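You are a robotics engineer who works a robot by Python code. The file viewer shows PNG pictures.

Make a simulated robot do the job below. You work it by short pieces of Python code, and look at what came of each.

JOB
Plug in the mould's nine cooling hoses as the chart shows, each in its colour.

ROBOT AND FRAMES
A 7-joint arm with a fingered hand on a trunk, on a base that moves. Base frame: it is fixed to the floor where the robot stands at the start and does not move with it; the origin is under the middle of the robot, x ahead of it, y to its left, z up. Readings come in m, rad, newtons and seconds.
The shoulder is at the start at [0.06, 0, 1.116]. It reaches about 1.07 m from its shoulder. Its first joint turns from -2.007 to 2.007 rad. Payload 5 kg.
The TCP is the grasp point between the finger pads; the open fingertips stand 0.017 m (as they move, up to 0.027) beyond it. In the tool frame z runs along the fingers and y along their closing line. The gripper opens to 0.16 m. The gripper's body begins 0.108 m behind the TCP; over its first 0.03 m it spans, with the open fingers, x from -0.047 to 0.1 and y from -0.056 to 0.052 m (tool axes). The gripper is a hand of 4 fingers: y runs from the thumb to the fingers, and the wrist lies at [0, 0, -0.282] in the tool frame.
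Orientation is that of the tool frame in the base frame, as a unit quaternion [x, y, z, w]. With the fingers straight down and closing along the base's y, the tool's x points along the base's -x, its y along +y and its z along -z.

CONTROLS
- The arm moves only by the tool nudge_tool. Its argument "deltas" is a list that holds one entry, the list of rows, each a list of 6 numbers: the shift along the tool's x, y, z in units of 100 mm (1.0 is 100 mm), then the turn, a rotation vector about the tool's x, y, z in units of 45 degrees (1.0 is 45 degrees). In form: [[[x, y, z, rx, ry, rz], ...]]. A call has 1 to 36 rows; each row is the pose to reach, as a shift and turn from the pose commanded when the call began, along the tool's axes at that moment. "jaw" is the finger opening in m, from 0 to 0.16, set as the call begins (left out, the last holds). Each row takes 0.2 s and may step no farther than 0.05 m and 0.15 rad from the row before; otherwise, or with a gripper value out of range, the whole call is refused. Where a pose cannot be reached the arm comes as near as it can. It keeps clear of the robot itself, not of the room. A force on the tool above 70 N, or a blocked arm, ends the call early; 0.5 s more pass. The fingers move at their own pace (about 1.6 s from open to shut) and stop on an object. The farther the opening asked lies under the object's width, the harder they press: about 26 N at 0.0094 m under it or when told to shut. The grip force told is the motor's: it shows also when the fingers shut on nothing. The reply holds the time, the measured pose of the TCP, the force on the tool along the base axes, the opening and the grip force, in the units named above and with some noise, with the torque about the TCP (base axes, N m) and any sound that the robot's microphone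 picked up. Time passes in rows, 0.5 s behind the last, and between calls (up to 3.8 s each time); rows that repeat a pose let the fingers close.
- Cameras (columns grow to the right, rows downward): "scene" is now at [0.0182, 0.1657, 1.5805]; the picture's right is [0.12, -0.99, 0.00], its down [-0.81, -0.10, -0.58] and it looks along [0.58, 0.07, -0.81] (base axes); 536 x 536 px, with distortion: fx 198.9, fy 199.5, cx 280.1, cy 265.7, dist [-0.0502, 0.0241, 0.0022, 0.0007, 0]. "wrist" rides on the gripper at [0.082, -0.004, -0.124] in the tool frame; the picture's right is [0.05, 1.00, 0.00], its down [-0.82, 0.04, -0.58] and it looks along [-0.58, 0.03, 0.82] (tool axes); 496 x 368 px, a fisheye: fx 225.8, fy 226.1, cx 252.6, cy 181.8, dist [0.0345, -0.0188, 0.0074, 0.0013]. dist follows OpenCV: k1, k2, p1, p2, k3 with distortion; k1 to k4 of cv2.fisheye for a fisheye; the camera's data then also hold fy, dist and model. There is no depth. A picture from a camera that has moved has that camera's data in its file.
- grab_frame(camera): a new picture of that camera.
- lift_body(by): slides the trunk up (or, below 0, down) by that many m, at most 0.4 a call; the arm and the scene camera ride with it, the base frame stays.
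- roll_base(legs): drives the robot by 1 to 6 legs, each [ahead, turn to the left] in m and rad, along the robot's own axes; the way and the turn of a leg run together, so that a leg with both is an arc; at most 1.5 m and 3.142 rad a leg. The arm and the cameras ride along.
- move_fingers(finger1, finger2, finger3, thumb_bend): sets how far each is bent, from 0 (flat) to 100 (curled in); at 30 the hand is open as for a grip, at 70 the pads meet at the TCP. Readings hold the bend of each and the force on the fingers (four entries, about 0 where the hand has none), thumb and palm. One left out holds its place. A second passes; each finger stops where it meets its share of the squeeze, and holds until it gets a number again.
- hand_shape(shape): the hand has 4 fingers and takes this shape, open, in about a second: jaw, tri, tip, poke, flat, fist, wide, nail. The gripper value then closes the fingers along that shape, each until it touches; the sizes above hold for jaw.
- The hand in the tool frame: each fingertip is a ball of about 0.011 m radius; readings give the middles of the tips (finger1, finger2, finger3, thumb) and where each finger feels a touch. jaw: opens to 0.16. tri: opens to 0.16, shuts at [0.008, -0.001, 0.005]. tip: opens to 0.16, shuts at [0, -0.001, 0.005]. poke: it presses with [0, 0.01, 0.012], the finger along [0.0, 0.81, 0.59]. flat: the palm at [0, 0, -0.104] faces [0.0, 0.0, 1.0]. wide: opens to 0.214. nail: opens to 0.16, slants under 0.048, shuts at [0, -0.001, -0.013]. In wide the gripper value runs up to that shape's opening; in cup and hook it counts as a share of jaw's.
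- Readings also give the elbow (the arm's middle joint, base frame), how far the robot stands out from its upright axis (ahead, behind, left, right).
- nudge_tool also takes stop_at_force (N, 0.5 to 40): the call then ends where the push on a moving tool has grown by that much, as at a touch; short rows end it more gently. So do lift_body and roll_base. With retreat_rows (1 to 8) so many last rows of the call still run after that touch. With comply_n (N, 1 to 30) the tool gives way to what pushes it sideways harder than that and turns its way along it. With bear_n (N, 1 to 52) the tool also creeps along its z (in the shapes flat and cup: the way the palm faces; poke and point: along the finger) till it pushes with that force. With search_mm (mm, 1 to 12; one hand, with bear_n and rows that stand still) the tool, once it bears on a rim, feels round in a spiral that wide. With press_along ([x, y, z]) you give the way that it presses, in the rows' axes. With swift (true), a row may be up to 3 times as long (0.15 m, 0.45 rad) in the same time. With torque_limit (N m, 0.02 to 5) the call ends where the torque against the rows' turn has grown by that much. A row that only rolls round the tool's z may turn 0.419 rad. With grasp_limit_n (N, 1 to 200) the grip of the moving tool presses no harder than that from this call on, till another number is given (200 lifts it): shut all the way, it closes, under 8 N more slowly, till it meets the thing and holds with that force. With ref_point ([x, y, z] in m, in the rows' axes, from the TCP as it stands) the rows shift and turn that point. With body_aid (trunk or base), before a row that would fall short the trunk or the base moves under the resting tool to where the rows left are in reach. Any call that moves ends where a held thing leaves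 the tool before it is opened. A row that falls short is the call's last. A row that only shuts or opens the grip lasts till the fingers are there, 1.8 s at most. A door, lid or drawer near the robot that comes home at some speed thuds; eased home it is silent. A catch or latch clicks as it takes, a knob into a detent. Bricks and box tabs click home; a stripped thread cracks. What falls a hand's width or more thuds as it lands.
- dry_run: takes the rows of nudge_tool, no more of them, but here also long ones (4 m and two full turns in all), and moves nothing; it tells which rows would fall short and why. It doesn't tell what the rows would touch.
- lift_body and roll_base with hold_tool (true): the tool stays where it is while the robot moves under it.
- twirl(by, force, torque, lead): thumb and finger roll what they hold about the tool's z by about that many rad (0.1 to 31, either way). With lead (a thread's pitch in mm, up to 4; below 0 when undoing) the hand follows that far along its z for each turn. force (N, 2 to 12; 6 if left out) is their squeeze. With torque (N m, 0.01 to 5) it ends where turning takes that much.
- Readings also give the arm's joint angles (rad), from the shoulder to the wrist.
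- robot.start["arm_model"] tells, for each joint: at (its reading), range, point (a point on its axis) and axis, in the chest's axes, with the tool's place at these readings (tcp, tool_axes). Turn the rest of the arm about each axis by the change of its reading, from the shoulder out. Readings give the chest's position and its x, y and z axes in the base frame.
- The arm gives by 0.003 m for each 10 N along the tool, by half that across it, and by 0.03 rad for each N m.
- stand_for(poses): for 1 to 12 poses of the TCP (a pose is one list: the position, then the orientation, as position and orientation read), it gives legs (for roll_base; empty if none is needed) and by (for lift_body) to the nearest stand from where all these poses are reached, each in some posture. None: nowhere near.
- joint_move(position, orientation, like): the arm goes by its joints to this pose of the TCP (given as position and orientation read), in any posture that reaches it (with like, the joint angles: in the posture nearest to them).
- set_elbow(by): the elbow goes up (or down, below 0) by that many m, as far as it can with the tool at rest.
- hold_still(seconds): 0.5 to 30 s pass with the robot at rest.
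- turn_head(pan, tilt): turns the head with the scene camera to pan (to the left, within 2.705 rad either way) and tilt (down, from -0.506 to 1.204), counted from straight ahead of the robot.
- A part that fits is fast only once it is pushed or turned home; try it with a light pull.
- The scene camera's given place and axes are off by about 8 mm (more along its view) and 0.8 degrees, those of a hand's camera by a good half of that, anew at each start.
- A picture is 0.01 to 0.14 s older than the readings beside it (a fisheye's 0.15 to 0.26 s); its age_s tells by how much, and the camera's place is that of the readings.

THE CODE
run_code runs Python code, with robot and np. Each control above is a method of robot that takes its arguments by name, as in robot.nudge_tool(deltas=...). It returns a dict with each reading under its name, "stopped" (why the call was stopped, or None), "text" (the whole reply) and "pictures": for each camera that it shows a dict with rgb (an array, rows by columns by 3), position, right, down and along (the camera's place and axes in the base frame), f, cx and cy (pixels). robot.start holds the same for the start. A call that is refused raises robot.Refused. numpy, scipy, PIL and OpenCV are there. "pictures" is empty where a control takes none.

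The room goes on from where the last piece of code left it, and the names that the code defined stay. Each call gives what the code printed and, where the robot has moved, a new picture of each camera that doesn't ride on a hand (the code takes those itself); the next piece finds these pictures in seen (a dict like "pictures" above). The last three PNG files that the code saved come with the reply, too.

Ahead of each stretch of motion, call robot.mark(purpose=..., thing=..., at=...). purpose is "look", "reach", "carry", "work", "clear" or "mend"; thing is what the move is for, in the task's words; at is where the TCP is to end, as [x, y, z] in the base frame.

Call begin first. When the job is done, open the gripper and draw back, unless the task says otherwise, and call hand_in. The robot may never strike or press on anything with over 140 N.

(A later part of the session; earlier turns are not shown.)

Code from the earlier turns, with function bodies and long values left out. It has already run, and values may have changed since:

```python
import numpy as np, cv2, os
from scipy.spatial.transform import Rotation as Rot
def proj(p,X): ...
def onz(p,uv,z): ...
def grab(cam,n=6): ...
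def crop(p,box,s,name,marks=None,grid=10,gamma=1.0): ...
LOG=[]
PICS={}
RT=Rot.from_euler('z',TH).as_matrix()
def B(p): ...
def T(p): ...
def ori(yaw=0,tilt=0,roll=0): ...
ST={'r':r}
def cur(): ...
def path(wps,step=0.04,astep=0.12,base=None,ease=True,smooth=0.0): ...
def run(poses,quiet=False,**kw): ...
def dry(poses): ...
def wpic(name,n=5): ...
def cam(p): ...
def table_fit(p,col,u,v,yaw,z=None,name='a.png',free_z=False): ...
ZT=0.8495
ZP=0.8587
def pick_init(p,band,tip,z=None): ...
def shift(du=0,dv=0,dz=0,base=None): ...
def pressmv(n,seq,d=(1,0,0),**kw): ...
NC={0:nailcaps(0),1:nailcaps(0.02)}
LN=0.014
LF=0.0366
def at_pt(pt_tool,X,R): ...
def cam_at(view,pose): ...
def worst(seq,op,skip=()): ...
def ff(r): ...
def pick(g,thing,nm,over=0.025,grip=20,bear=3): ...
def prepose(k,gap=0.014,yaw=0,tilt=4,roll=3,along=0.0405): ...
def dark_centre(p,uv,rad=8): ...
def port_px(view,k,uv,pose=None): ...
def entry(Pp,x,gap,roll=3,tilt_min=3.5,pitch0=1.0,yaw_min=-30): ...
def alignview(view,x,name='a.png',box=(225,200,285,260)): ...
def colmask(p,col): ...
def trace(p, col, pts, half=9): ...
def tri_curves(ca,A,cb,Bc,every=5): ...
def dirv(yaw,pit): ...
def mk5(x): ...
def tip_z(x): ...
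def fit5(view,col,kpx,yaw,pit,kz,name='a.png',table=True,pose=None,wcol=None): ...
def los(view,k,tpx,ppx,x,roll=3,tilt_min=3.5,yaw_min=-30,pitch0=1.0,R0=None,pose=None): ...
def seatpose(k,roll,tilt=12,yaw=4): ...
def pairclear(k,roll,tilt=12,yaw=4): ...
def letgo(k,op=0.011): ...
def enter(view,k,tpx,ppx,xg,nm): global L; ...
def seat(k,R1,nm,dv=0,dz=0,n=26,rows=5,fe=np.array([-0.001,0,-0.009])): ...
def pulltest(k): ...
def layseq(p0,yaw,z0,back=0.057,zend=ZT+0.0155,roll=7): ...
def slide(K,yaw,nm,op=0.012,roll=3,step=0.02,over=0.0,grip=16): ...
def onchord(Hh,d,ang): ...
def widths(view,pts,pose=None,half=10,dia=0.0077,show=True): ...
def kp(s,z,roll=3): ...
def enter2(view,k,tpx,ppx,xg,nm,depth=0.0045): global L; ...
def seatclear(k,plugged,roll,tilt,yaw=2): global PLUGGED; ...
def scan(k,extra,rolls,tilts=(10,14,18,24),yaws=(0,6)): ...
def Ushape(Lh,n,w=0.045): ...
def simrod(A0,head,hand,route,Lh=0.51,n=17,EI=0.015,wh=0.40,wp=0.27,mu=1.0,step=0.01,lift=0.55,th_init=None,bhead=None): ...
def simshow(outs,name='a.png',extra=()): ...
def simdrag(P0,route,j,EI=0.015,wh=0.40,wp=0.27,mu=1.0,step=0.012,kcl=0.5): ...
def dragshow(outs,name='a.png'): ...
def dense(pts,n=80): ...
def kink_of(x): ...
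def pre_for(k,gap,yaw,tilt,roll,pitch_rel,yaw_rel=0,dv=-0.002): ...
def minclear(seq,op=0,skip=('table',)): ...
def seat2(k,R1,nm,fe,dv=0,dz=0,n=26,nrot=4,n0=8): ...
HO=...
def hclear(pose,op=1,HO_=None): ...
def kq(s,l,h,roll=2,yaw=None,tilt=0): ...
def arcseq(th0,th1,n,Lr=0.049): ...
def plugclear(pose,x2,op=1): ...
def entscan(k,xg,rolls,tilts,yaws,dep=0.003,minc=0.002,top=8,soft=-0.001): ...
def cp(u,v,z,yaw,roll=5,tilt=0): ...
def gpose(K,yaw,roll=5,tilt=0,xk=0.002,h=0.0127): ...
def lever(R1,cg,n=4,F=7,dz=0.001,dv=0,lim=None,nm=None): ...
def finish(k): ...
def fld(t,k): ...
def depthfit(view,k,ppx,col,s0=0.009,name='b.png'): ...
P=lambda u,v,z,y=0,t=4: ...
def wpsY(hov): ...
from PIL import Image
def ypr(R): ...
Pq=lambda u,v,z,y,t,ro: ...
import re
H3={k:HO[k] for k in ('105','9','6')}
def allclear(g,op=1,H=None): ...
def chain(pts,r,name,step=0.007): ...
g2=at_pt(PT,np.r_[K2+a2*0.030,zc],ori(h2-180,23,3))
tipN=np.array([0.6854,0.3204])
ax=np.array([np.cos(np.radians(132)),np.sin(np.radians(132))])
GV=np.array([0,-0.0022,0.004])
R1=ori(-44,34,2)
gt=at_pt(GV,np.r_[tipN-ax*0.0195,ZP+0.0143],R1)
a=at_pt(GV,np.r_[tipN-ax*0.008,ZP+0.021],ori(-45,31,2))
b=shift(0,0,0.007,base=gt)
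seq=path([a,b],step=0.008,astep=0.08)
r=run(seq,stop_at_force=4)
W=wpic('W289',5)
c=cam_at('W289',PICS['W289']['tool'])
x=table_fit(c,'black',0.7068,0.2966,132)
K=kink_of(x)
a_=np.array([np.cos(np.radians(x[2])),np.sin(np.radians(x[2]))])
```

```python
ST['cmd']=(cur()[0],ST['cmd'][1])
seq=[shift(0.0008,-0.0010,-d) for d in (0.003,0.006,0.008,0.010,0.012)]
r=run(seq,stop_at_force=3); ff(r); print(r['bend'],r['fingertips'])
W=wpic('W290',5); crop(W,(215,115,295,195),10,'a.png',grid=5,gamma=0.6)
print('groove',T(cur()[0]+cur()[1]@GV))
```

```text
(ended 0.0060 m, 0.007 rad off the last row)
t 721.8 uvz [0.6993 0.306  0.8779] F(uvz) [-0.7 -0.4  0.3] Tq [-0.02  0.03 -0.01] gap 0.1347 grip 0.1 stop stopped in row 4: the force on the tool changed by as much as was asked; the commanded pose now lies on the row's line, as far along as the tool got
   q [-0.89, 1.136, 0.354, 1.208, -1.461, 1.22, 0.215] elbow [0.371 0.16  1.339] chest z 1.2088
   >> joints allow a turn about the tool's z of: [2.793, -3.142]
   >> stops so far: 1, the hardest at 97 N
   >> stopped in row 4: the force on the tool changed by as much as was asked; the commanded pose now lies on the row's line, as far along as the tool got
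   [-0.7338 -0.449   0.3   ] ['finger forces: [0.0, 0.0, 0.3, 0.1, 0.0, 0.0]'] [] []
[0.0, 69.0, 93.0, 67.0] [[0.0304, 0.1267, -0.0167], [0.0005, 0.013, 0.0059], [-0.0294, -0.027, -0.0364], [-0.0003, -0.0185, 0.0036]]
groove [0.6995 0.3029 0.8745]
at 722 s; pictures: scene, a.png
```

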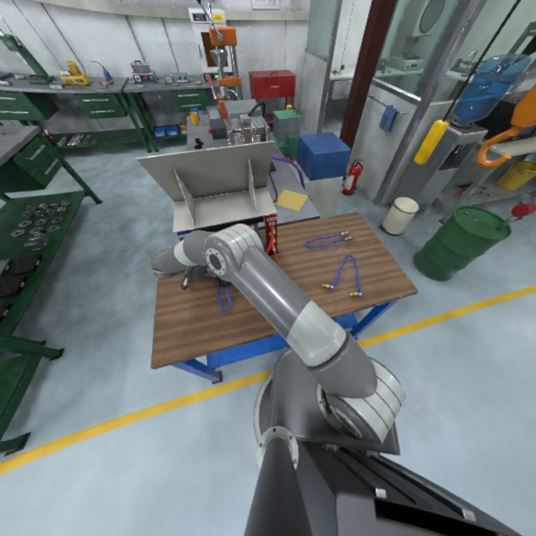

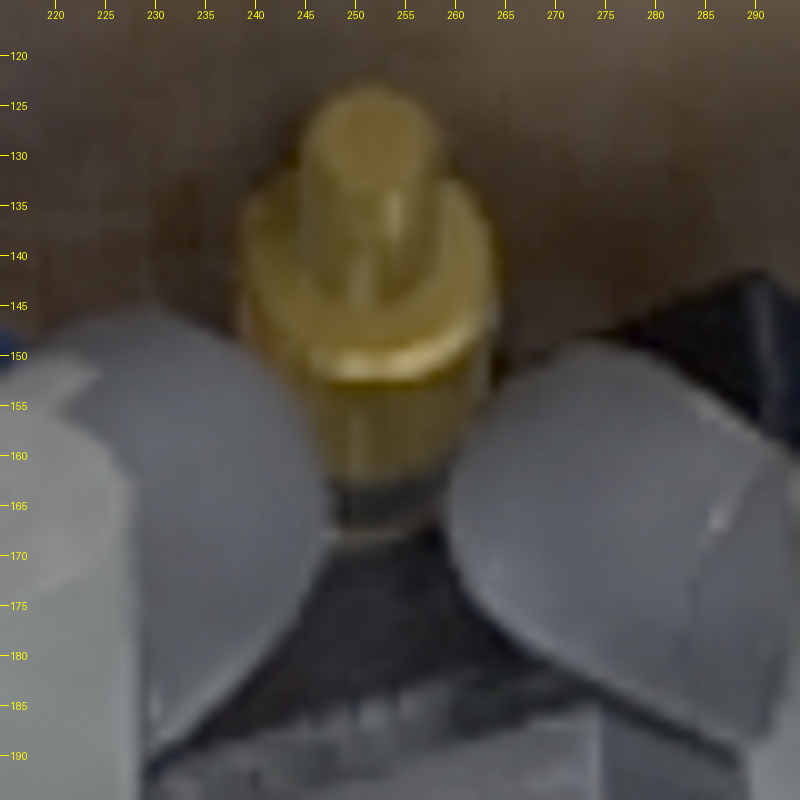

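```python
s=shift(-0.0008,0.0003,0)
r=pressmv(3,[s,s,s],d=(0,0,-1)); ff(r); print(r['bend'],r['fingertips'])
W=wpic('W291',5); crop(W,(215,115,295,195),10,'a.png',grid=5,gamma=0.6)
print('groove',T(cur()[0]+cur()[1]@GV))
```

```text
(ended 0.0003 m, 0.003 rad off the last row)
t 722.9 uvz [0.6984 0.3065 0.8779] F(uvz) [-0.7  0.5  1.4] Tq [-0.01  0.   -0.04] gap 0.1349 grip 0.6 stop None
   q [-0.892, 1.14, 0.353, 1.204, -1.461, 1.222, 0.215] elbow [0.372 0.161 1.34 ] chest z 1.2088
   >> touch: [-, -, -, [0.0041, -0.0094, 0.0107]]
   >> joints allow a turn about the tool's z of: [2.793, -3.142]
   >> stops so far: 1, the hardest at 97 N
   [-0.3934 -0.1589  2.3   ] ['finger forces: [0.0, 0.0, 0.1, 0.0, 0.5, 0.1]'] ['touch: [-, -, -, [0.0041, -0.0094, 0.0107]]'] []
[0.0, 69.0, 93.0, 67.0] [[0.0304, 0.1267, -0.0167], [0.0005, 0.013, 0.0059], [-0.0294, -0.027, -0.0364], [-0.0003, -0.0185, 0.0036]]
groove [0.6985 0.3034 0.8745]
at 723 s; pictures: scene, a.png
```

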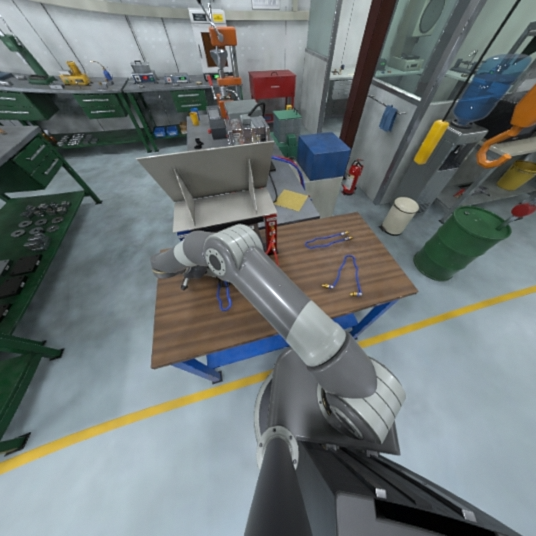

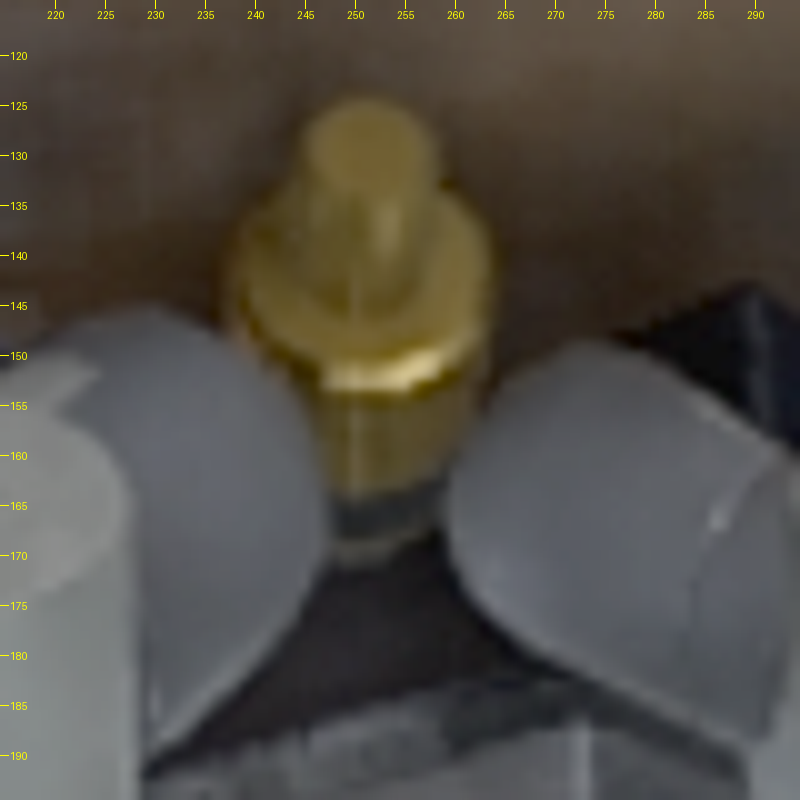

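```python
s=shift(-0.0007,-0.0007,-0.0015)
e=shift(-0.021,0.0225,0,base=s)
robot.mark(purpose='mend',thing='black hose, slide the dropped plug into the open',at=[float(x) for x in g2[0]])
r=pressmv(4,[s,s,s]+path([e],base=s,step=0.005),d=(0,0,-1)); ff(r); print(r['bend'],r['fingertips'])
W=wpic('W292',5); crop(W,(215,115,295,195),10,'a.png',grid=5,gamma=0.6)
print('groove',T(cur()[0]+cur()[1]@GV))
```

```text
(ended 0.0035 m, 0.003 rad off the last row)
t 725.5 uvz [0.6781 0.3288 0.8732] F(uvz) [ 1.5 -1.1  5.1] Tq [-0.04 -0.06  0.06] gap 0.1331 grip 3.6 stop None
   q [-0.935, 1.143, 0.351, 1.211, -1.459, 1.239, 0.251] elbow [0.364 0.178 1.335] chest z 1.2089
   >> touch: [-, [0.0013, 0.0066, 0.0111], -, [0.0007, -0.0078, 0.0102]]
   >> joints allow a turn about the tool's z of: [2.793, -3.142]
   >> stops so far: 1, the hardest at 97 N
   [ 1.5006 -1.0715  5.1   ] ['finger forces: [0.0, 3.6, 0.0, 0.0, 3.9, 0.0]'] ['touch: [-, [0.0013, 0.0066, 0.0111], -, [0.0007, -0.0078, 0.0102]]'] []
[0.0, 68.0, 93.0, 68.0] [[0.0304, 0.1267, -0.0167], [0.0006, 0.0138, 0.0067], [-0.0294, -0.027, -0.0364], [0.0003, -0.0166, 0.0044]]
groove [0.6782 0.3258 0.8698]
at 725 s; pictures: scene, a.png
```

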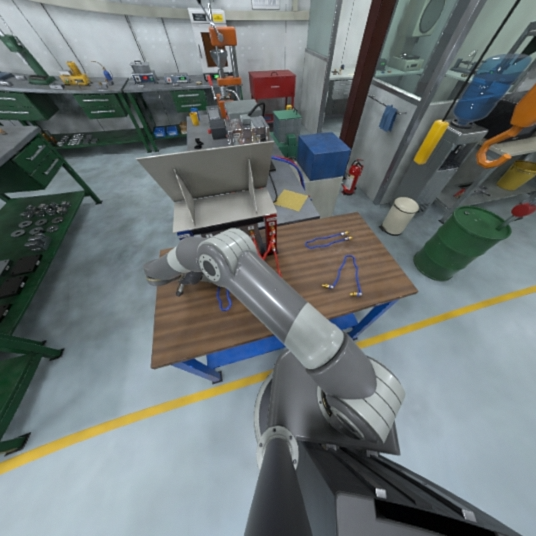

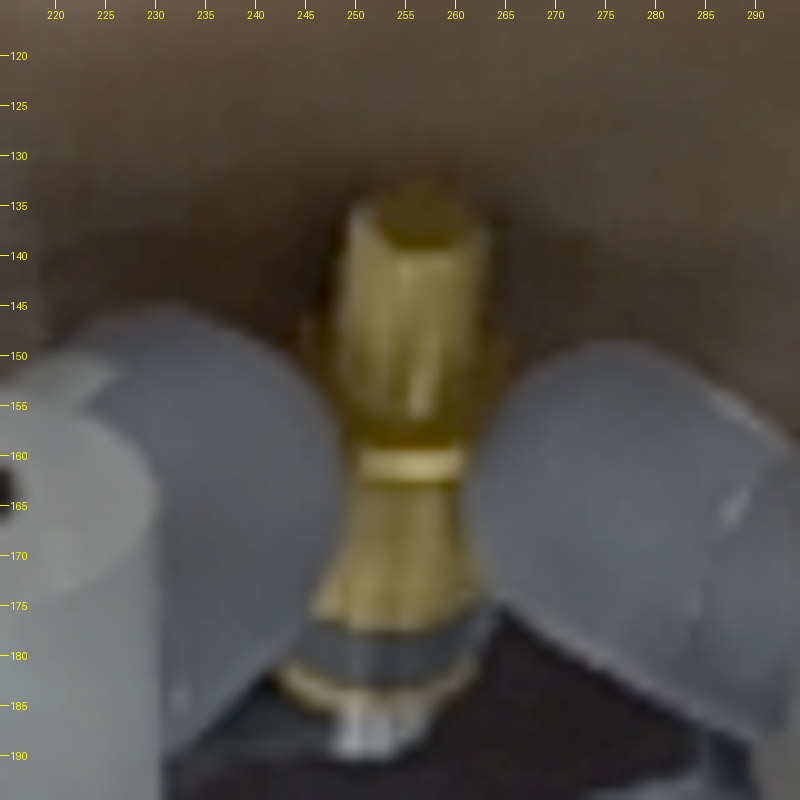

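```python
zc=T(ST['cmd'][0]+ST['cmd'][1]@GV)[2]
Gp=lambda u,v,y: at_pt(GV,np.array([u,v,zc]),ori(y,34,2))
wps=[Gp(0.628,0.368,-46),Gp(0.606,0.394,-58),Gp(0.596,0.416,-68)]
seq=path(wps,step=0.009,astep=0.06,smooth=3); print(len(seq),dry(seq)['text'][:60])
robot.mark(purpose='mend',thing='black hose, slide the dropped plug into the open',at=[float(x) for x in wps[-1][0]])
r=pressmv(3.5,seq,d=(0,0,-1)); ff(r); print(r['bend'],r['fingertips'])
W=wpic('W293',5); crop(W,(215,115,295,195),10,'a.png',grid=5,gamma=0.6); Image.fromarray(W['rgb']).resize((992,736),Image.LANCZOS).save('c.png')
print('groove',T(cur()[0]+cur()[1]@GV))
```

```text
16 every row is in reach
fingertips at the last pose, as now be
   (ended 0.0009 m, 0.006 rad off the last row)
t 729.1 uvz [0.5963 0.4187 0.8728] F(uvz) [ 0.6 -1.1  3.6] Tq [ 0.   -0.04  0.02] gap 0.1331 grip 3.8 stop None
   q [-1.201, 1.374, 0.271, 0.689, -1.346, 1.763, 0.222] elbow [0.318 0.261 1.25 ] chest z 1.2088
   >> touch: [-, [-0.0001, 0.0066, 0.0107], -, [0.0009, -0.0081, 0.0101]]
   >> joints allow a turn about the tool's z of: [2.793, -3.142]
   >> stops so far: 1, the hardest at 97 N
   [ 0.6079 -1.1271  3.6   ] ['finger forces: [0.1, 3.5, 0.1, 0.1, 2.7, 0.0]'] ['touch: [-, [-0.0001, 0.0066, 0.0107], -, [0.0009, -0.0081, 0.0101]]'] []
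[0.0, 68.0, 93.0, 68.0] [[0.0304, 0.1267, -0.0167], [0.0006, 0.0138, 0.0067], [-0.0294, -0.027, -0.0364], [0.0003, -0.0166, 0.0044]]
groove [0.5952 0.4158 0.8694]
at 729 s; pictures: scene, a.png, c.png
```

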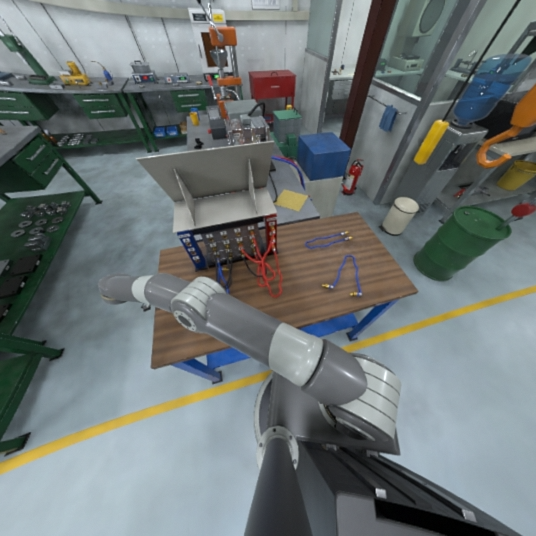

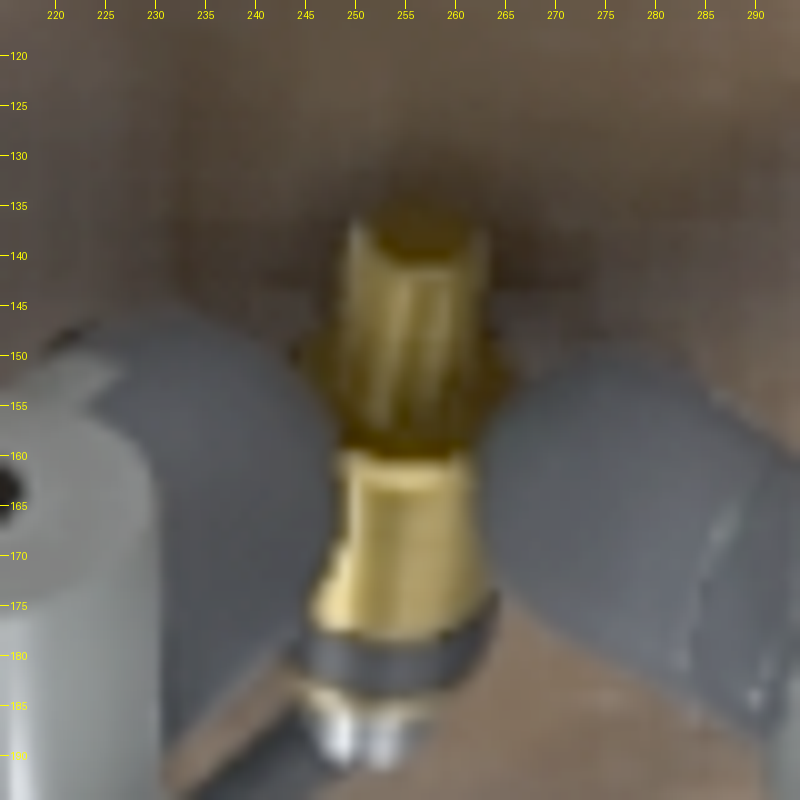

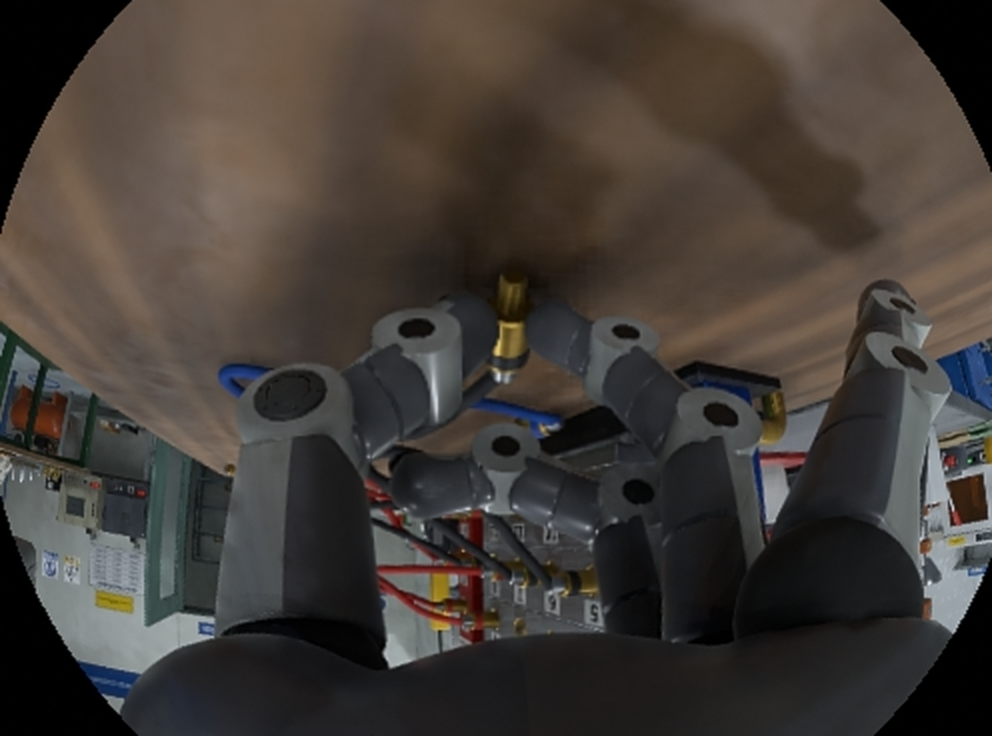

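```python
robot.mark(purpose='clear',thing='black hose, plug for port 3',at=[float(x) for x in shift(0,0,0.05)[0]])
seq=[shift(0,0,0.002),shift(0,0,0.005),shift(0,0,0.011),shift(0,0,0.022)]+[at_pt(GV,np.array([0.597,0.412,zc+h]),ori(y,t,2)) for h,y,t in ((0.036,-66,30),(0.048,-62,25),(0.055,-58,21))]
r=run(seq); ff(r)
if r['stopped']:
    k=int(re.search(r'row (\d+)',r['stopped']).group(1)); r=run(path([seq[-1]],step=0.015)); ff(r)
W=wpic('W294',5); Image.fromarray(W['rgb']).resize((992,736),Image.LANCZOS).save('c.png')
```

```text
(ended 0.0478 m, 0.296 rad off the last row)
t 730.4 uvz [0.5946 0.4184 0.8811] F(uvz) [-0.2  1.   0.3] Tq [-0.02  0.02  0.04] gap 0.1351 grip 0.2 stop stopped in row 5: the held thing left the tool; the commanded pose is now the measured one
   q [-1.201, 1.356, 0.265, 0.702, -1.339, 1.768, 0.216] elbow [0.319 0.261 1.257] chest z 1.2088
   >> joints allow a turn about the tool's z of: [2.793, -3.142]
   >> stops so far: 1, the hardest at 97 N
   >> stopped in row 5: the held thing left the tool; the commanded pose is now the measured one
   [-0.2397  0.9708  0.3   ] ['finger forces: [0.1, 0.0, 0.0, 0.1, 0.0, 0.0]'] [] []
t 731.8 uvz [0.5994 0.4143 0.9278] F(uvz) [0.6 0.1 0.1] Tq [-0.01 -0.03  0.01] gap 0.1351 grip 0.0 stop None
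   q [-0.998, 1.093, 0.44, 1.087, -1.225, 1.443, 0.232] elbow [0.344 0.193 1.357] chest z 1.2088
   >> joints allow a turn about the tool's z of: [2.793, -3.142]
   >> stops so far: 1, the hardest at 97 N
   [0.5775 0.0808 0.1   ] ['finger forces: [0.1, 0.0, 0.0, 0.0, 0.1, 0.0]'] [] []
at 732 s; pictures: scene, c.png
```

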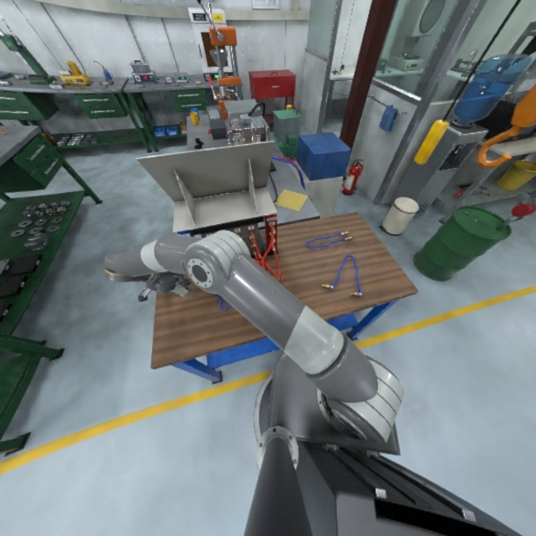

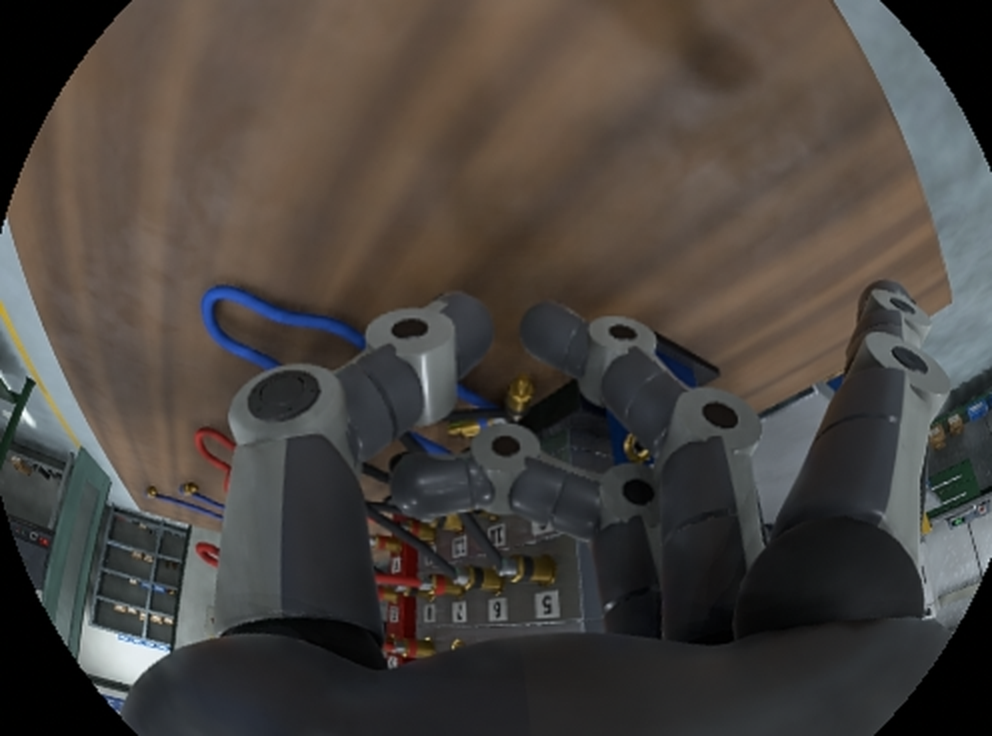

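```python
crop(PICS['W294'],(215,165,305,235),11,'a.png',grid=5,gamma=0.6)
S=grab('scene',8); PICS['S294']=S; crop(S,(180,230,270,310),11,'b.png',grid=10,gamma=0.7)
c=cam_at('W294',PICS['W294']['tool'])
```

```text
at 732 s; pictures: a.png, b.png
```

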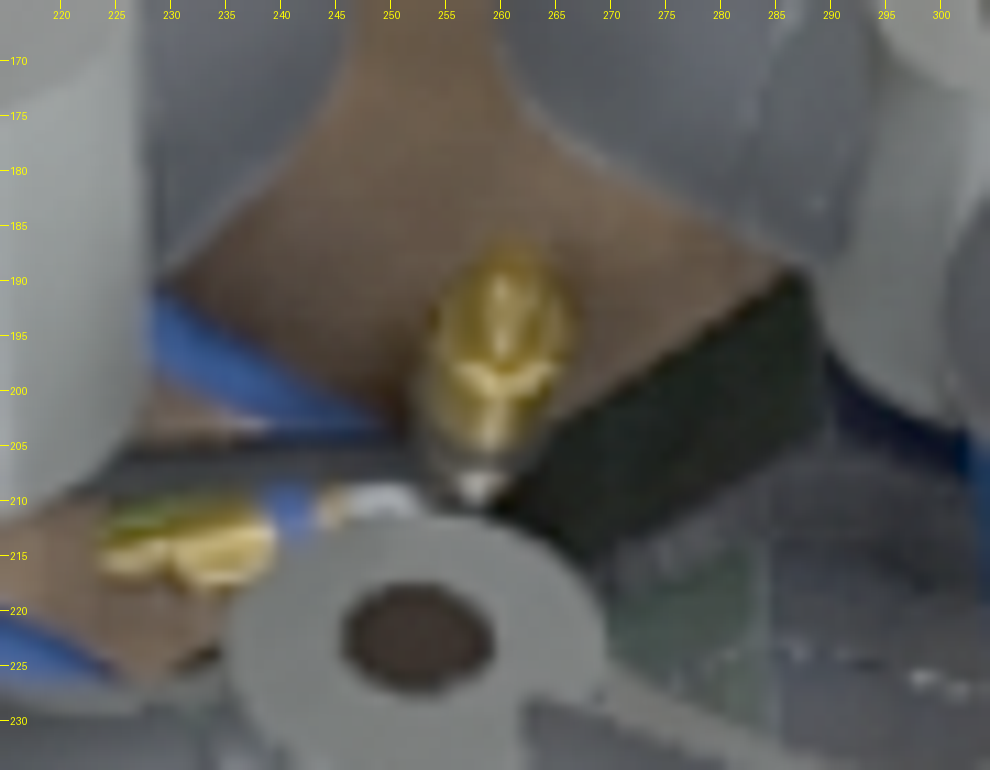

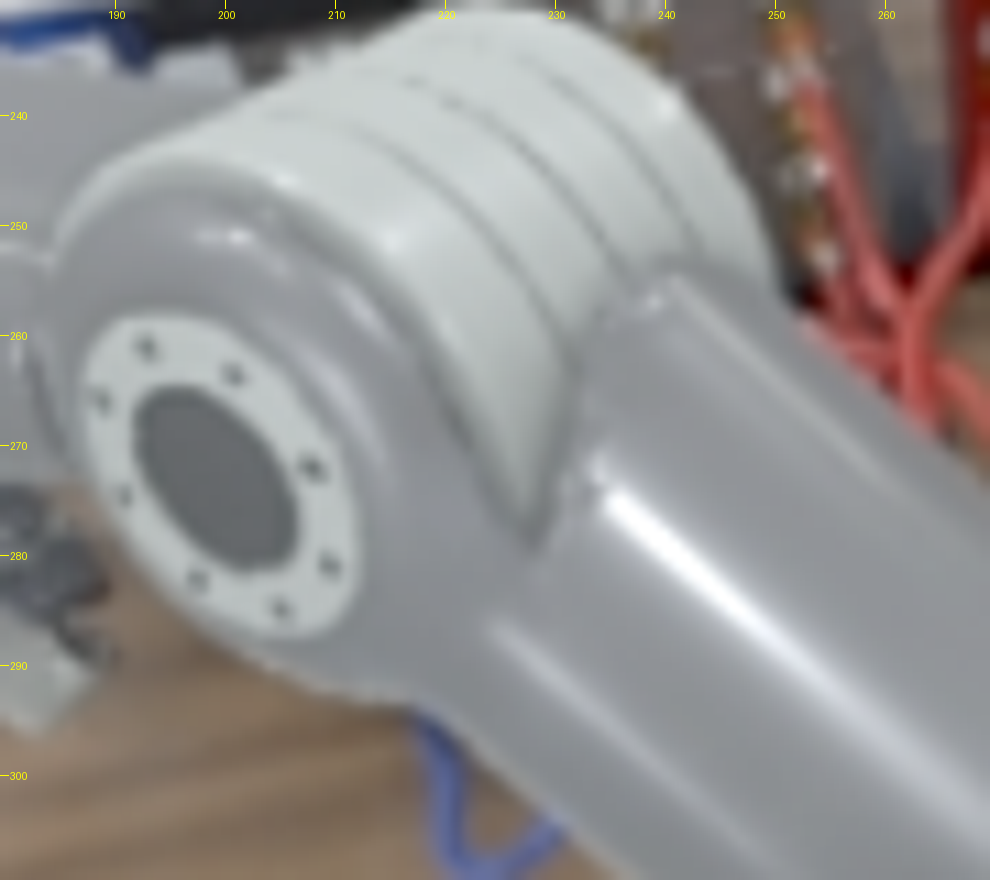

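```python
x0=pick_init(c,(258.3,201.5),(260.8,189.5)); print(x0)
x=table_fit(c,'black',*x0); K=kink_of(x); a_=np.array([np.cos(np.radians(x[2])),np.sin(np.radians(x[2]))]); print('kink',K,'face',K+a_*LF,'tip',K+a_*(LF+LN))
print(T(onz(c,(251,210.5),ZP)))
for t in LOG[-3:]: print([l for l in t.split('\n') if l.startswith(('time','heard'))])
```

```text
(np.float64(0.7025512416130444), np.float64(0.27930393766223377), np.float64(119.90411928587841))
plug [  0.701    0.2824 117.5132] cost 366.1
kink [0.7084 0.2681] face [0.6915 0.3006] tip [0.685 0.313]
[0.71   0.2493 0.8587]
['time: 729.1']
['time: 730.4']
['time: 731.8']
at 732 s; pictures: a.png
```

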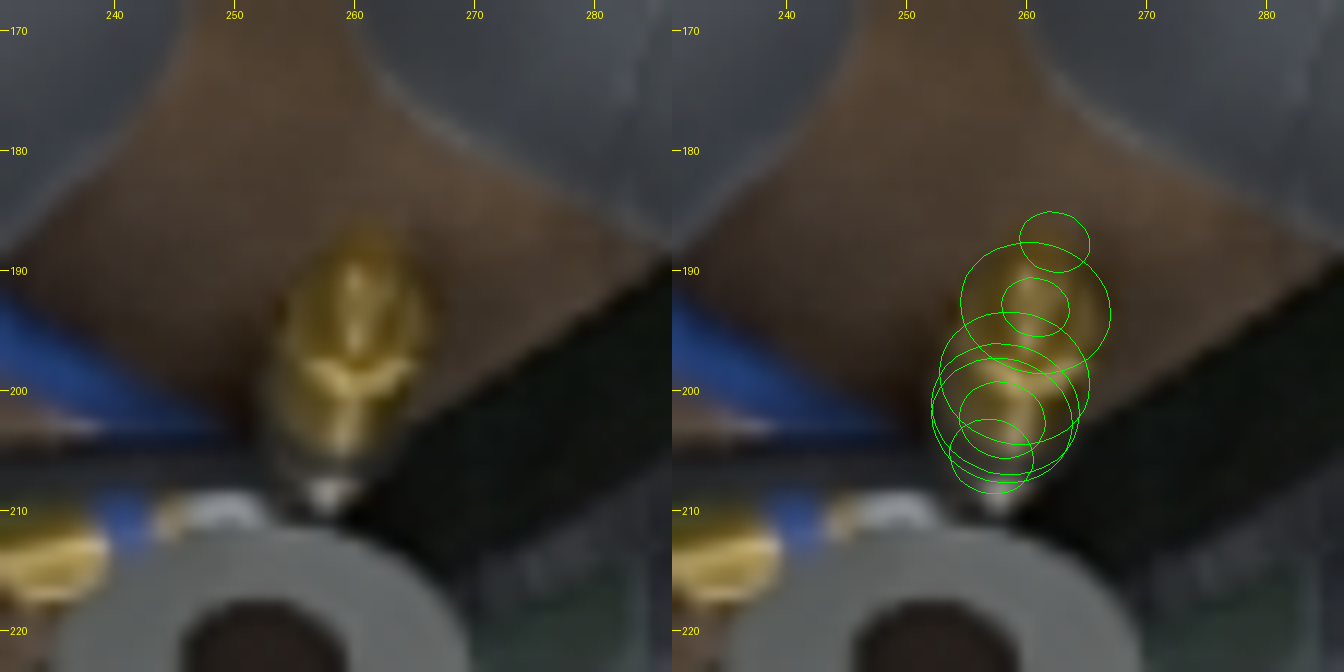

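```python
P_,Rr,N=NC[1]
keep=[(p,r,n) for p,r,n in zip(P_,Rr,N) if not n.startswith(('th','f2'))]
keep+=chain([(0,-0.0175,0.004),(0,-0.036,-0.018),(0,-0.058,-0.05),(0,-0.042,-0.11)],0.0132,'th')
keep+=chain([(0,0.013,0.006),(0,0.031,-0.017),(0,0.055,-0.048),(0,0.042,-0.11)],0.0115,'f2')
keep+=[(np.array([x,-0.0215,0.018]),0.0015,'thn') for x in (-0.007,0,0.007)]+[(np.array([x,0.016,0.018]),0.0015,'f2n') for x in (-0.006,0,0.006)]
NC[3]=(np.array([k[0] for k in keep]),np.array([k[1] for k in keep]),[k[2] for k in keep])
print([(n,np.round(p,3).tolist(),round(float(r),3)) for p,r,n in zip(P_,Rr,N) if n.startswith(('cam','body','wrist'))][::3])
tipN=np.array([0.687,0.309]); ax=np.array([np.cos(np.radians(120)),np.sin(np.radians(120))])
H4={k:HO[k] for k in ('105','9')}
for yw in (115,125,135):
    for ti in (-40,-50):
        for ro in (0,-5):
            g=at_pt(GV,np.r_[tipN-ax*0.019,ZP+0.0143],ori(yw,ti,ro))
            mid=[at_pt(GV,np.array([0.60,0.40,0.95]),ori(y,t,0)) for y,t in ((20,5),(90,-20))]
            d=dry(mid+[(g[0]-g[1][:,2]*0.04,g[1]),g])['text'].split('\n')[0][:110]
            print(yw,ti,ro,*allclear(g,3,H4),d)
```

```text
[('body0', [-0.028, -0.035, -0.125], 0.021), ('body0', [-0.028, -0.035, -0.146], 0.021), ('cam0', [0.08, -0.018, -0.125], 0.021), ('body0', [-0.028, 0.0, -0.125], 0.021), ('body0', [-0.028, 0.0, -0.146], 0.021), ('cam0', [0.08, 0.0, -0.125], 0.021), ('body0', [-0.028, 0.035, -0.125], 0.021), ('body0', [-0.028, 0.035, -0.146], 0.021), ('cam0', [0.08, 0.018, -0.125], 0.021), ('wrist0', [0.0, 0.0, -0.16], 0.045), ('wrist0', [0.0, 0.0, -0.178], 0.045), ('wrist0', [0.0, 0.0, -0.197], 0.045), ('wrist0', [0.0, 0.0, -0.215], 0.045), ('wrist0', [0.0, 0.0, -0.233], 0.045), ('wrist0', [0.0, 0.0, -0.251], 0.045), ('wrist0', [0.0, 0.0, -0.27], 0.045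)]
115 -40 0 [('blue', (-0.0105, 'th')), ('bot', (-0.0019, 'th'))] {'h105': (-0.0005, 'f10')} 0.0078 would fall short: row 3 (row 3: joint 7 at its end (1 is at the shoulder); short by 0.021 m and 0.105 rad; ano
115 -40 -5 [('blue', (-0.0071, 'th')), ('bot', (-0.0007, 'th'))] {'h105': (-0.0105, 'f10')} -0.0033 every row is in reach
115 -50 0 [('blue', (-0.0077, 'th')), ('bot', (-0.0019, 'th'))] {'h105': (0.0018, 'f10')} 0.0017 would fall short: row 3, 4 (row 3: joint 7 at its end (1 is at the shoulder); short by 0.059 m and 0.384 rad; 
115 -50 -5 [('blue', (-0.0048, 'th')), ('bot', (-0.0008, 'th'))] {'h105': (-0.0094, 'f10')} -0.0093 every row is in reach
125 -40 0 [('blue', (-0.0004, 'th')), ('bot', (0.0002, 'th'))] {'h9': (-0.0068, 'f30'), 'h105': (-0.0064, 'f31')} 0.0078 every row is in reach
125 -40 -5 [('bot', (0.0007, 'thn')), ('blue', (0.0027, 'th'))] {'h105': (-0.0073, 'f10'), 'h9': (0.001, 'f30')} -0.0033 every row is in reach
125 -50 0 [('bot', (0.0003, 'th')), ('blue', (0.0034, 'th'))] {'h9': (-0.0037, 'f30'), 'h105': (0.0004, 'f10')} 0.0017 every row is in reach
125 -50 -5 [('bot', (0.0003, 'thn')), ('blue', (0.0061, 'th'))] {'h105': (-0.0078, 'f10'), 'h9': (0.006, 'f30')} -0.0093 every row is in reach
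135 -40 0 [('bot', (0.0013, 'thn'))] {'h105': (-0.0122, 'f31'), 'h9': (-0.0119, 'f31')} 0.0078 every row is in reach
135 -40 -5 [('bot', (0.001, 'thn'))] {'h105': (-0.013, 'f31'), 'h9': (-0.0059, 'f31')} -0.0033 every row is in reach
135 -50 0 [('bot', (0.0007, 'thn'))] {'h105': (-0.0082, 'f31'), 'h9': (-0.0072, 'f31')} 0.0017 every row is in reach
135 -50 -5 [('bot', (0.0005, 'thn')), ('mould', (0.0126, 'thn'))] {'h105': (-0.0062, 'f10'), 'h9': (0.001, 'f31')} -0.0093 every row is in reach
at 732 s; pictures: scene
```

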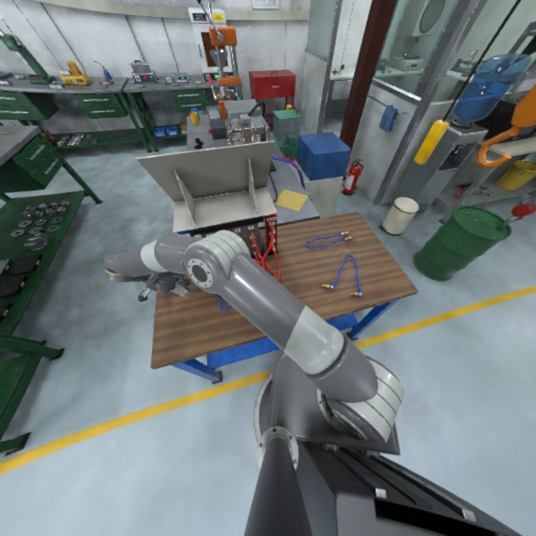

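```python
Gq=lambda u,v,z,y,t,ro=0: at_pt(GV,np.array([u,v,z]),ori(y,t,ro))
def lean_ori(yaw,lean,hd,roll=0):
    """hand with the given yaw, leaning by `lean` toward heading hd"""
    axis=RT@np.array([-np.sin(np.radians(hd)),np.cos(np.radians(hd)),0])
    return Rot.from_rotvec(axis*np.radians(lean)).as_matrix()@ori(yaw,0,roll)
print(ypr(lean_ori(130,43,130,0)))
gt=at_pt(GV,np.r_[tipN-ax*0.019,ZP+0.0143],ori(130,-43,2)); hov=(gt[0]-gt[1][:,2]*0.035+np.array([0,0,0.004]),gt[1])
wps=[at_pt(GV,np.array([0.60,0.408,0.94]),lean_ori(0,20,125)),at_pt(GV,np.array([0.605,0.40,0.95]),lean_ori(60,22,128)),at_pt(GV,np.array([0.625,0.375,0.945]),lean_ori(115,30,130)),hov]
seq=path(wps,step=0.025,astep=0.135,smooth=2.5); print(len(seq))
for s in seq[::2]+[seq[-1]]: print(np.round(T(s[0]),3),ypr(s[1]),*allclear(s,3,H4))
print(dry(seq+[gt])['text'])
out1=Gq(0.645,0.362,0.873,125,-43,2); out2=Gq(0.615,0.405,0.873,55,25,2)
full=seq[::2]+[gt]+path([out1,out2],base=gt,step=0.03,astep=0.14)
print(len(full),dry(full)['text'])
for s in path([out1,out2],base=gt,step=0.03,astep=0.14)[::2]: print(np.round(T(s[0]),3),ypr(s[1]),*allclear(s,3,H4))
```

```text
[130. -43.   0.]
28
[0.598 0.414 0.929] [-55.4  21.    1. ] [('blue', (0.0739, 'f30')), ('bbase', (0.1103, 'f30'))] {'h105': (0.1152, 'thn')} 0.0742
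[0.598 0.413 0.933] [-41.6  20.3  -4.3] [('blue', (0.1, 'f31')), ('bbase', (0.1182, 'f2n'))] {'h105': (0.1119, 'thn')} 0.0668
[0.599 0.413 0.937] [-27.4  18.2  -9.3] [('bbase', (0.1216, 'f2n')), ('blue', (0.1217, 'f32'))] {'h105': (0.1098, 'thn')} 0.0608
[0.599 0.412 0.941] [-12.3  14.8 -13.8] [('foot', (0.1172, 'body0')), ('blue', (0.1228, 'body0'))] {'h105': (0.1094, 'th')} 0.0569
[0.6   0.41  0.944] [  3.2  10.5 -17.4] [('foot', (0.1075, 'body0')), ('blue', (0.1138, 'body0'))] {'h105': (0.109, 'th')} 0.055
[0.6   0.408 0.946] [ 19.3   5.7 -20. ] [('foot', (0.1021, 'body0')), ('blue', (0.1088, 'body0'))] {'h105': (0.1073, 'thn')} 0.0544
[0.601 0.406 0.949] [ 35.7   0.2 -21.3] [('blue', (0.1, 'th')), ('foot', (0.1007, 'body0'))] {'h105': (0.1068, 'thn')} 0.0569
[0.602 0.404 0.951] [ 51.9  -5.4 -21.1] [('blue', (0.0887, 'th')), ('foot', (0.1032, 'body0'))] {'h105': (0.1077, 'thn')} 0.0572
[0.605 0.399 0.952] [ 68.3 -11.6 -19.9] [('blue', (0.0791, 'th')), ('foot', (0.1065, 'th'))] {'h105': (0.1071, 'thn')} 0.0575
[0.61  0.392 0.951] [ 84.2 -18.3 -17.7] [('blue', (0.0719, 'th')), ('foot', (0.1048, 'th'))] {'h105': (0.1038, 'thn')} 0.0573
[0.615 0.384 0.95 ] [ 99.6 -24.1 -13.7] [('blue', (0.07, 'th')), ('foot', (0.103, 'cam0'))] {'h105': (0.0949, 'f2n')} 0.061
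[0.621 0.376 0.948] [114.1 -28.6  -8.6] [('blue', (0.0713, 'th')), ('foot', (0.0833, 'cam0'))] {'h105': (0.0832, 'f2n')} 0.0675
[0.645 0.35  0.931] [122.6 -35.1  -4. ] [('blue', (0.0491, 'th')), ('foot', (0.0631, 'cam0'))] {'h105': (0.0526, 'f2n')} 0.0567
[0.673 0.318 0.91 ] [128.9 -41.8   1. ] [('blue', (0.0239, 'th'))] {'h105': (0.0119, 'f30'), 'h9': (0.0273, 'f30')} 0.0424
[0.678 0.312 0.906] [130. -43.   2.] [('blue', (0.0199, 'th'))] {'h105': (0.0034, 'f30'), 'h9': (0.0185, 'f30')} 0.04
every row is in reach
fingertips at the last pose, as now bent (base frame): [[0.476, 0.425, 0.913], [0.521, 0.528, 0.872], [0.494, 0.588, 0.881], [0.535, 0.557, 0.871]]
32 every row is in reach
fingertips at the last pose, as now bent (base frame): [[0.275, 0.606, 0.884], [0.393, 0.618, 0.872], [0.436, 0.618, 0.922], [0.425, 0.611, 0.871]]
[0.686 0.303 0.876] [129.3 -43.    2. ] [('bot', (0.0078, 'th'))] {'h9': (-0.0073, 'f30'), 'h105': (-0.0022, 'f31')} 0.0104
[0.653 0.348 0.876] [126.1 -43.    2. ] [('bbase', (0.0383, 'th')), ('blue', (0.0451, 'th'))] {'h105': (0.0145, 'f10'), 'h9': (0.0324, 'f10')} 0.0104
[0.639 0.367 0.876] [118.5 -36.7  -1.9] [('bbase', (0.0496, 'th')), ('blue', (0.0564, 'th'))] {'h105': (0.0432, 'f10'), 'h9': (0.0545, 'f10')} 0.0055
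[0.634 0.374 0.876] [107.7 -26.2  -6.4] [('blue', (0.0503, 'th')), ('bbase', (0.0524, 'th'))] {'h105': (0.0654, 'f11')} 0.002
[0.629 0.381 0.876] [ 96.1 -14.9  -8.7] [('blue', (0.046, 'th')), ('bbase', (0.0558, 'th'))] {'h105': (0.0792, 'cam0')} 0.0035
[0.625 0.387 0.876] [84.2 -3.4 -8.8] [('blue', (0.0474, 'th')), ('bbase', (0.0597, 'th'))] {'h105': (0.0675, 'cam0')} 0.0099
[0.62  0.394 0.877] [72.9  7.6 -6.6] [('blue', (0.0539, 'th')), ('bbase', (0.0641, 'th'))] {'h105': (0.061, 'cam0')} 0.0126
[0.616 0.4   0.877] [62.  18.2 -2.2] [('blue', (0.064, 'th'))] {'h105': (0.0546, 'cam0'), 'h9': (0.0737, 'cam0')} 0.0163
[0.612 0.405 0.877] [55. 25.  2.] [('blue', (0.0729, 'th')), ('bbase', (0.0741, 'th'))] {'h105': (0.0486, 'cam0'), 'h9': (0.0685, 'cam0')} 0.0215
at 732 s; pictures: scene
```

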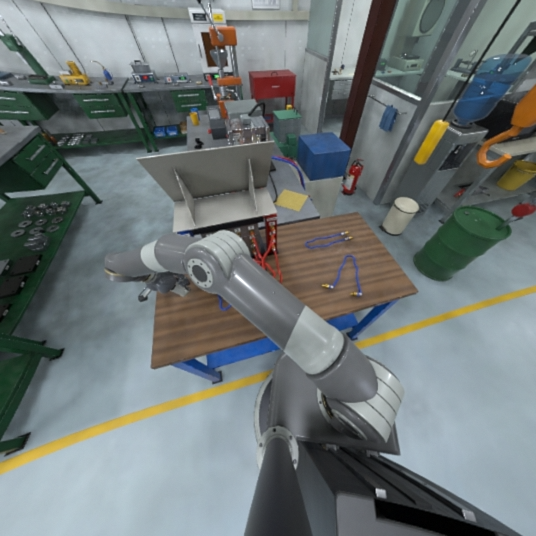

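```python
robot.mark(purpose='mend',thing='black hose, dropped plug for port 3',at=[float(x) for x in gt[0]])
r=robot.hand_shape(shape='tip'); ST['r']=r; LOG.append(r['text']); print(r['bend'],r['fingertips'])
r=run(seq,jaw=0.008,grasp_limit_n=14); ff(r); print(r['bend'],r['fingertips'])
W=wpic('W295',6); Image.fromarray(W['rgb']).resize((992,736),Image.LANCZOS).save('c.png')
crop(W,(205,100,305,200),8,'a.png',grid=5,gamma=0.6)
```

```text
[1.0, 31.0, 7.0, 30.0] [[0.0298, 0.1253, -0.0151], [0.0002, 0.0892, 0.007], [-0.03, 0.119, -0.009], [-0.0003, -0.0888, 0.0059]]
t 738.8 uvz [0.679  0.3133 0.9039] F(uvz) [-1.2  0.5 -0.6] Tq [ 0.02 -0.01 -0.13] gap 0.0079 grip 0.0 stop None
   q [-0.991, 1.196, 0.346, 1.077, -1.593, 1.548, -2.993] elbow [0.359 0.196 1.315] chest z 1.2085
   >> joints allow a turn about the tool's z of: [5.934, 0.0]
   >> stops so far: 1, the hardest at 97 N
   [-1.1967  0.508  -0.6   ] ['finger forces: [0.0, 0.1, 0.1, 0.0, 0.0, 0.0]'] [] []
[1.0, 68.0, 0.0, 68.0] [[0.0298, 0.1253, -0.0151], [0.0004, 0.0146, 0.0064], [-0.0298, 0.1256, -0.0149], [-0.0008, -0.0165, 0.0038]]
at 739 s; pictures: scene, c.png, a.png
```

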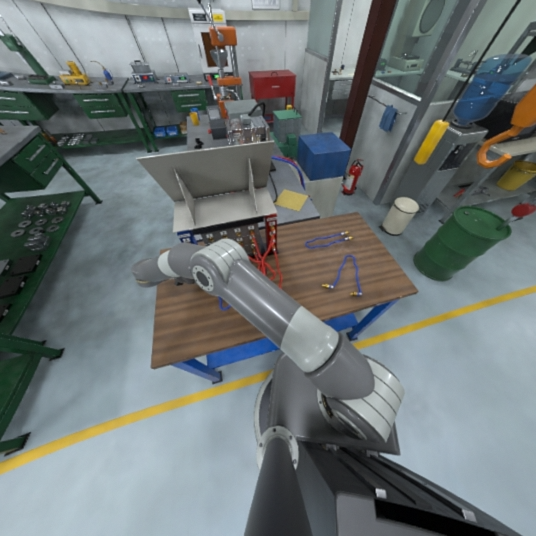

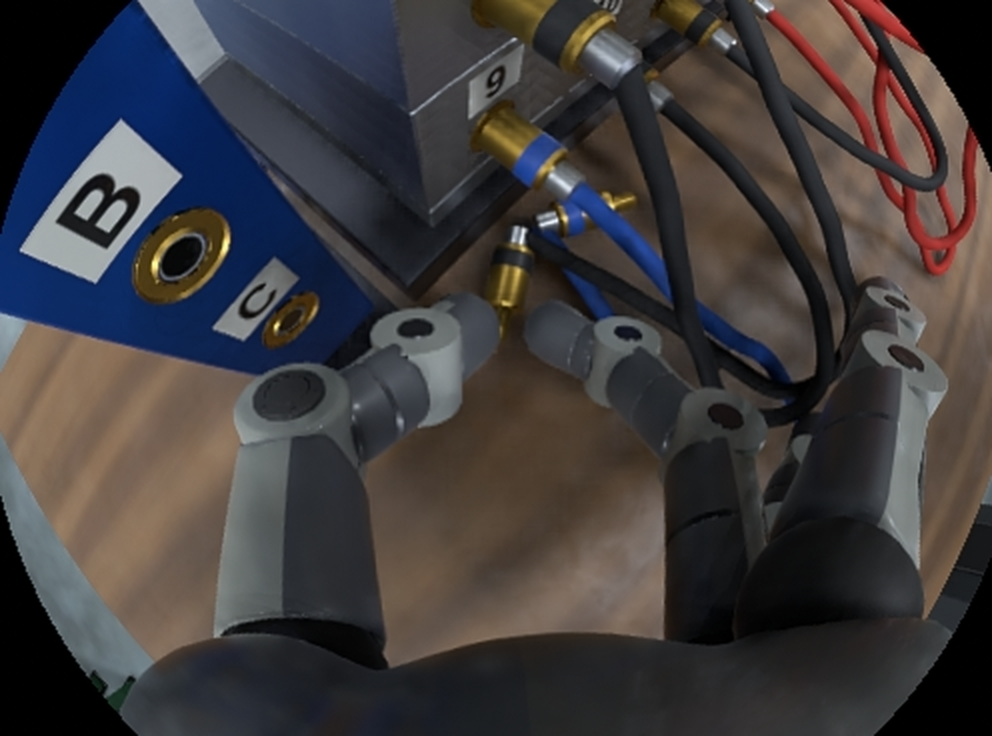

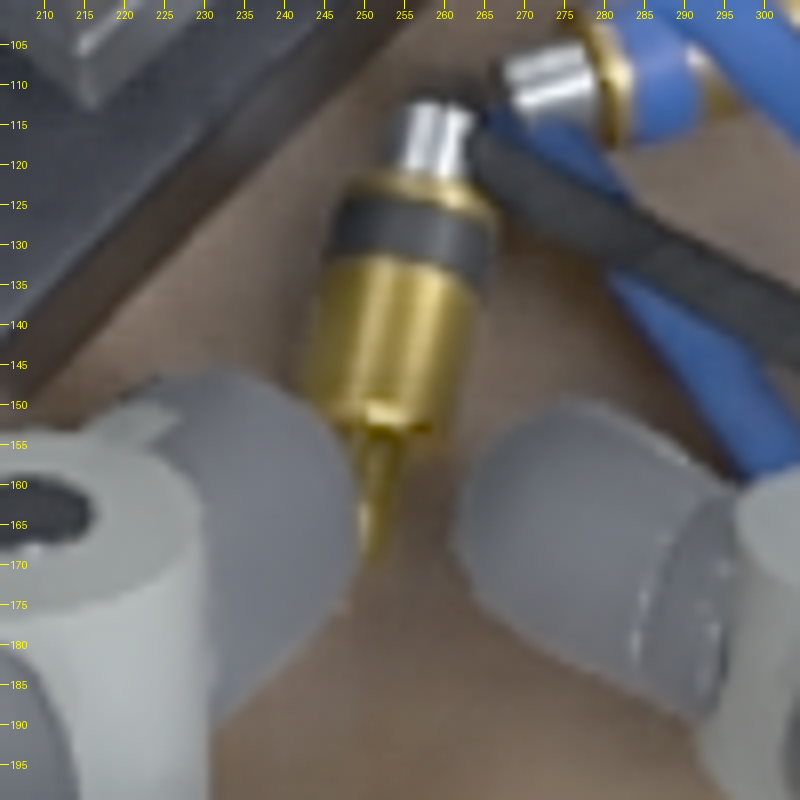

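```python
print(ypr(cur()[1]))
c=cam_at('W295',PICS['W295']['tool'])
x=table_fit(c,'black',*pick_init(c,(256,128.5),(249.5,168))); K=kink_of(x); a_=np.array([np.cos(np.radians(x[2])),np.sin(np.radians(x[2]))]); print('kink',K,'face',K+a_*LF,'tip',K+a_*(LF+LN))
print('plate edge bottom',T(onz(c,(210,148),ZT)),T(onz(c,(250,107),ZT)),' top',T(onz(c,(210,137),0.8715)),T(onz(c,(245,101),0.8715)))
for d in (0.006,0.009):
  for yw,ti,ro in ((128,-43,2),(128,-47,1),(125,-47,0)):
    g=at_pt(GV,np.r_[K+a_*(LF-d),ZP+0.0143],ori(yw,ti,ro)); print(d,yw,ti,ro,*allclear(g,3,H4),dry([shift(0,0,0.01,base=g),g])['text'][:100].split('\n')[0])
```

```text
[129.7 -42.8   2.2]
plug [  0.7069   0.2798 134.9572] cost 664.5
kink [0.7183 0.2684] face [0.6924 0.2943] tip [0.6825 0.3042]
plate edge bottom [0.7263 0.3148 0.8495] [0.7265 0.2592 0.8495]  top [0.7266 0.3107 0.8715] [0.7273 0.2667 0.8715]
0.006 128 -43 2 [('bot', (0.0005, 'th')), ('blue', (0.0029, 'th'))] {'h105': (-0.0114, 'f31'), 'h9': (-0.0111, 'f30')} 0.0104 every row is in reach
0.006 128 -47 1 [('bot', (0.0006, 'thn')), ('blue', (0.0051, 'th'))] {'h9': (-0.0087, 'f30'), 'h105': (-0.0071, 'f31')} 0.0057 every row is in reach
0.006 125 -47 0 [('bot', (0.0001, 'th')), ('blue', (0.0022, 'th'))] {'h9': (-0.0062, 'f30'), 'h105': (-0.0023, 'f31')} 0.0035 every row is in reach
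0.009 128 -43 2 [('bot', (-0.0015, 'th')), ('blue', (0.0008, 'th'))] {'h105': (-0.0138, 'f31'), 'h9': (-0.0125, 'f30')} 0.0104 every row is in reach
0.009 128 -47 1 [('bot', (-0.0016, 'thn')), ('blue', (0.003, 'th'))] {'h9': (-0.0086, 'f30'), 'h105': (-0.0084, 'f31')} 0.0057 every row is in reach
0.009 125 -47 0 [('bot', (-0.0018, 'th')), ('blue', (0.0001, 'th'))] {'h9': (-0.0059, 'f30'), 'h105': (-0.0042, 'f31')} 0.0035 every row is in reach
at 739 s; pictures: scene, a.png
```

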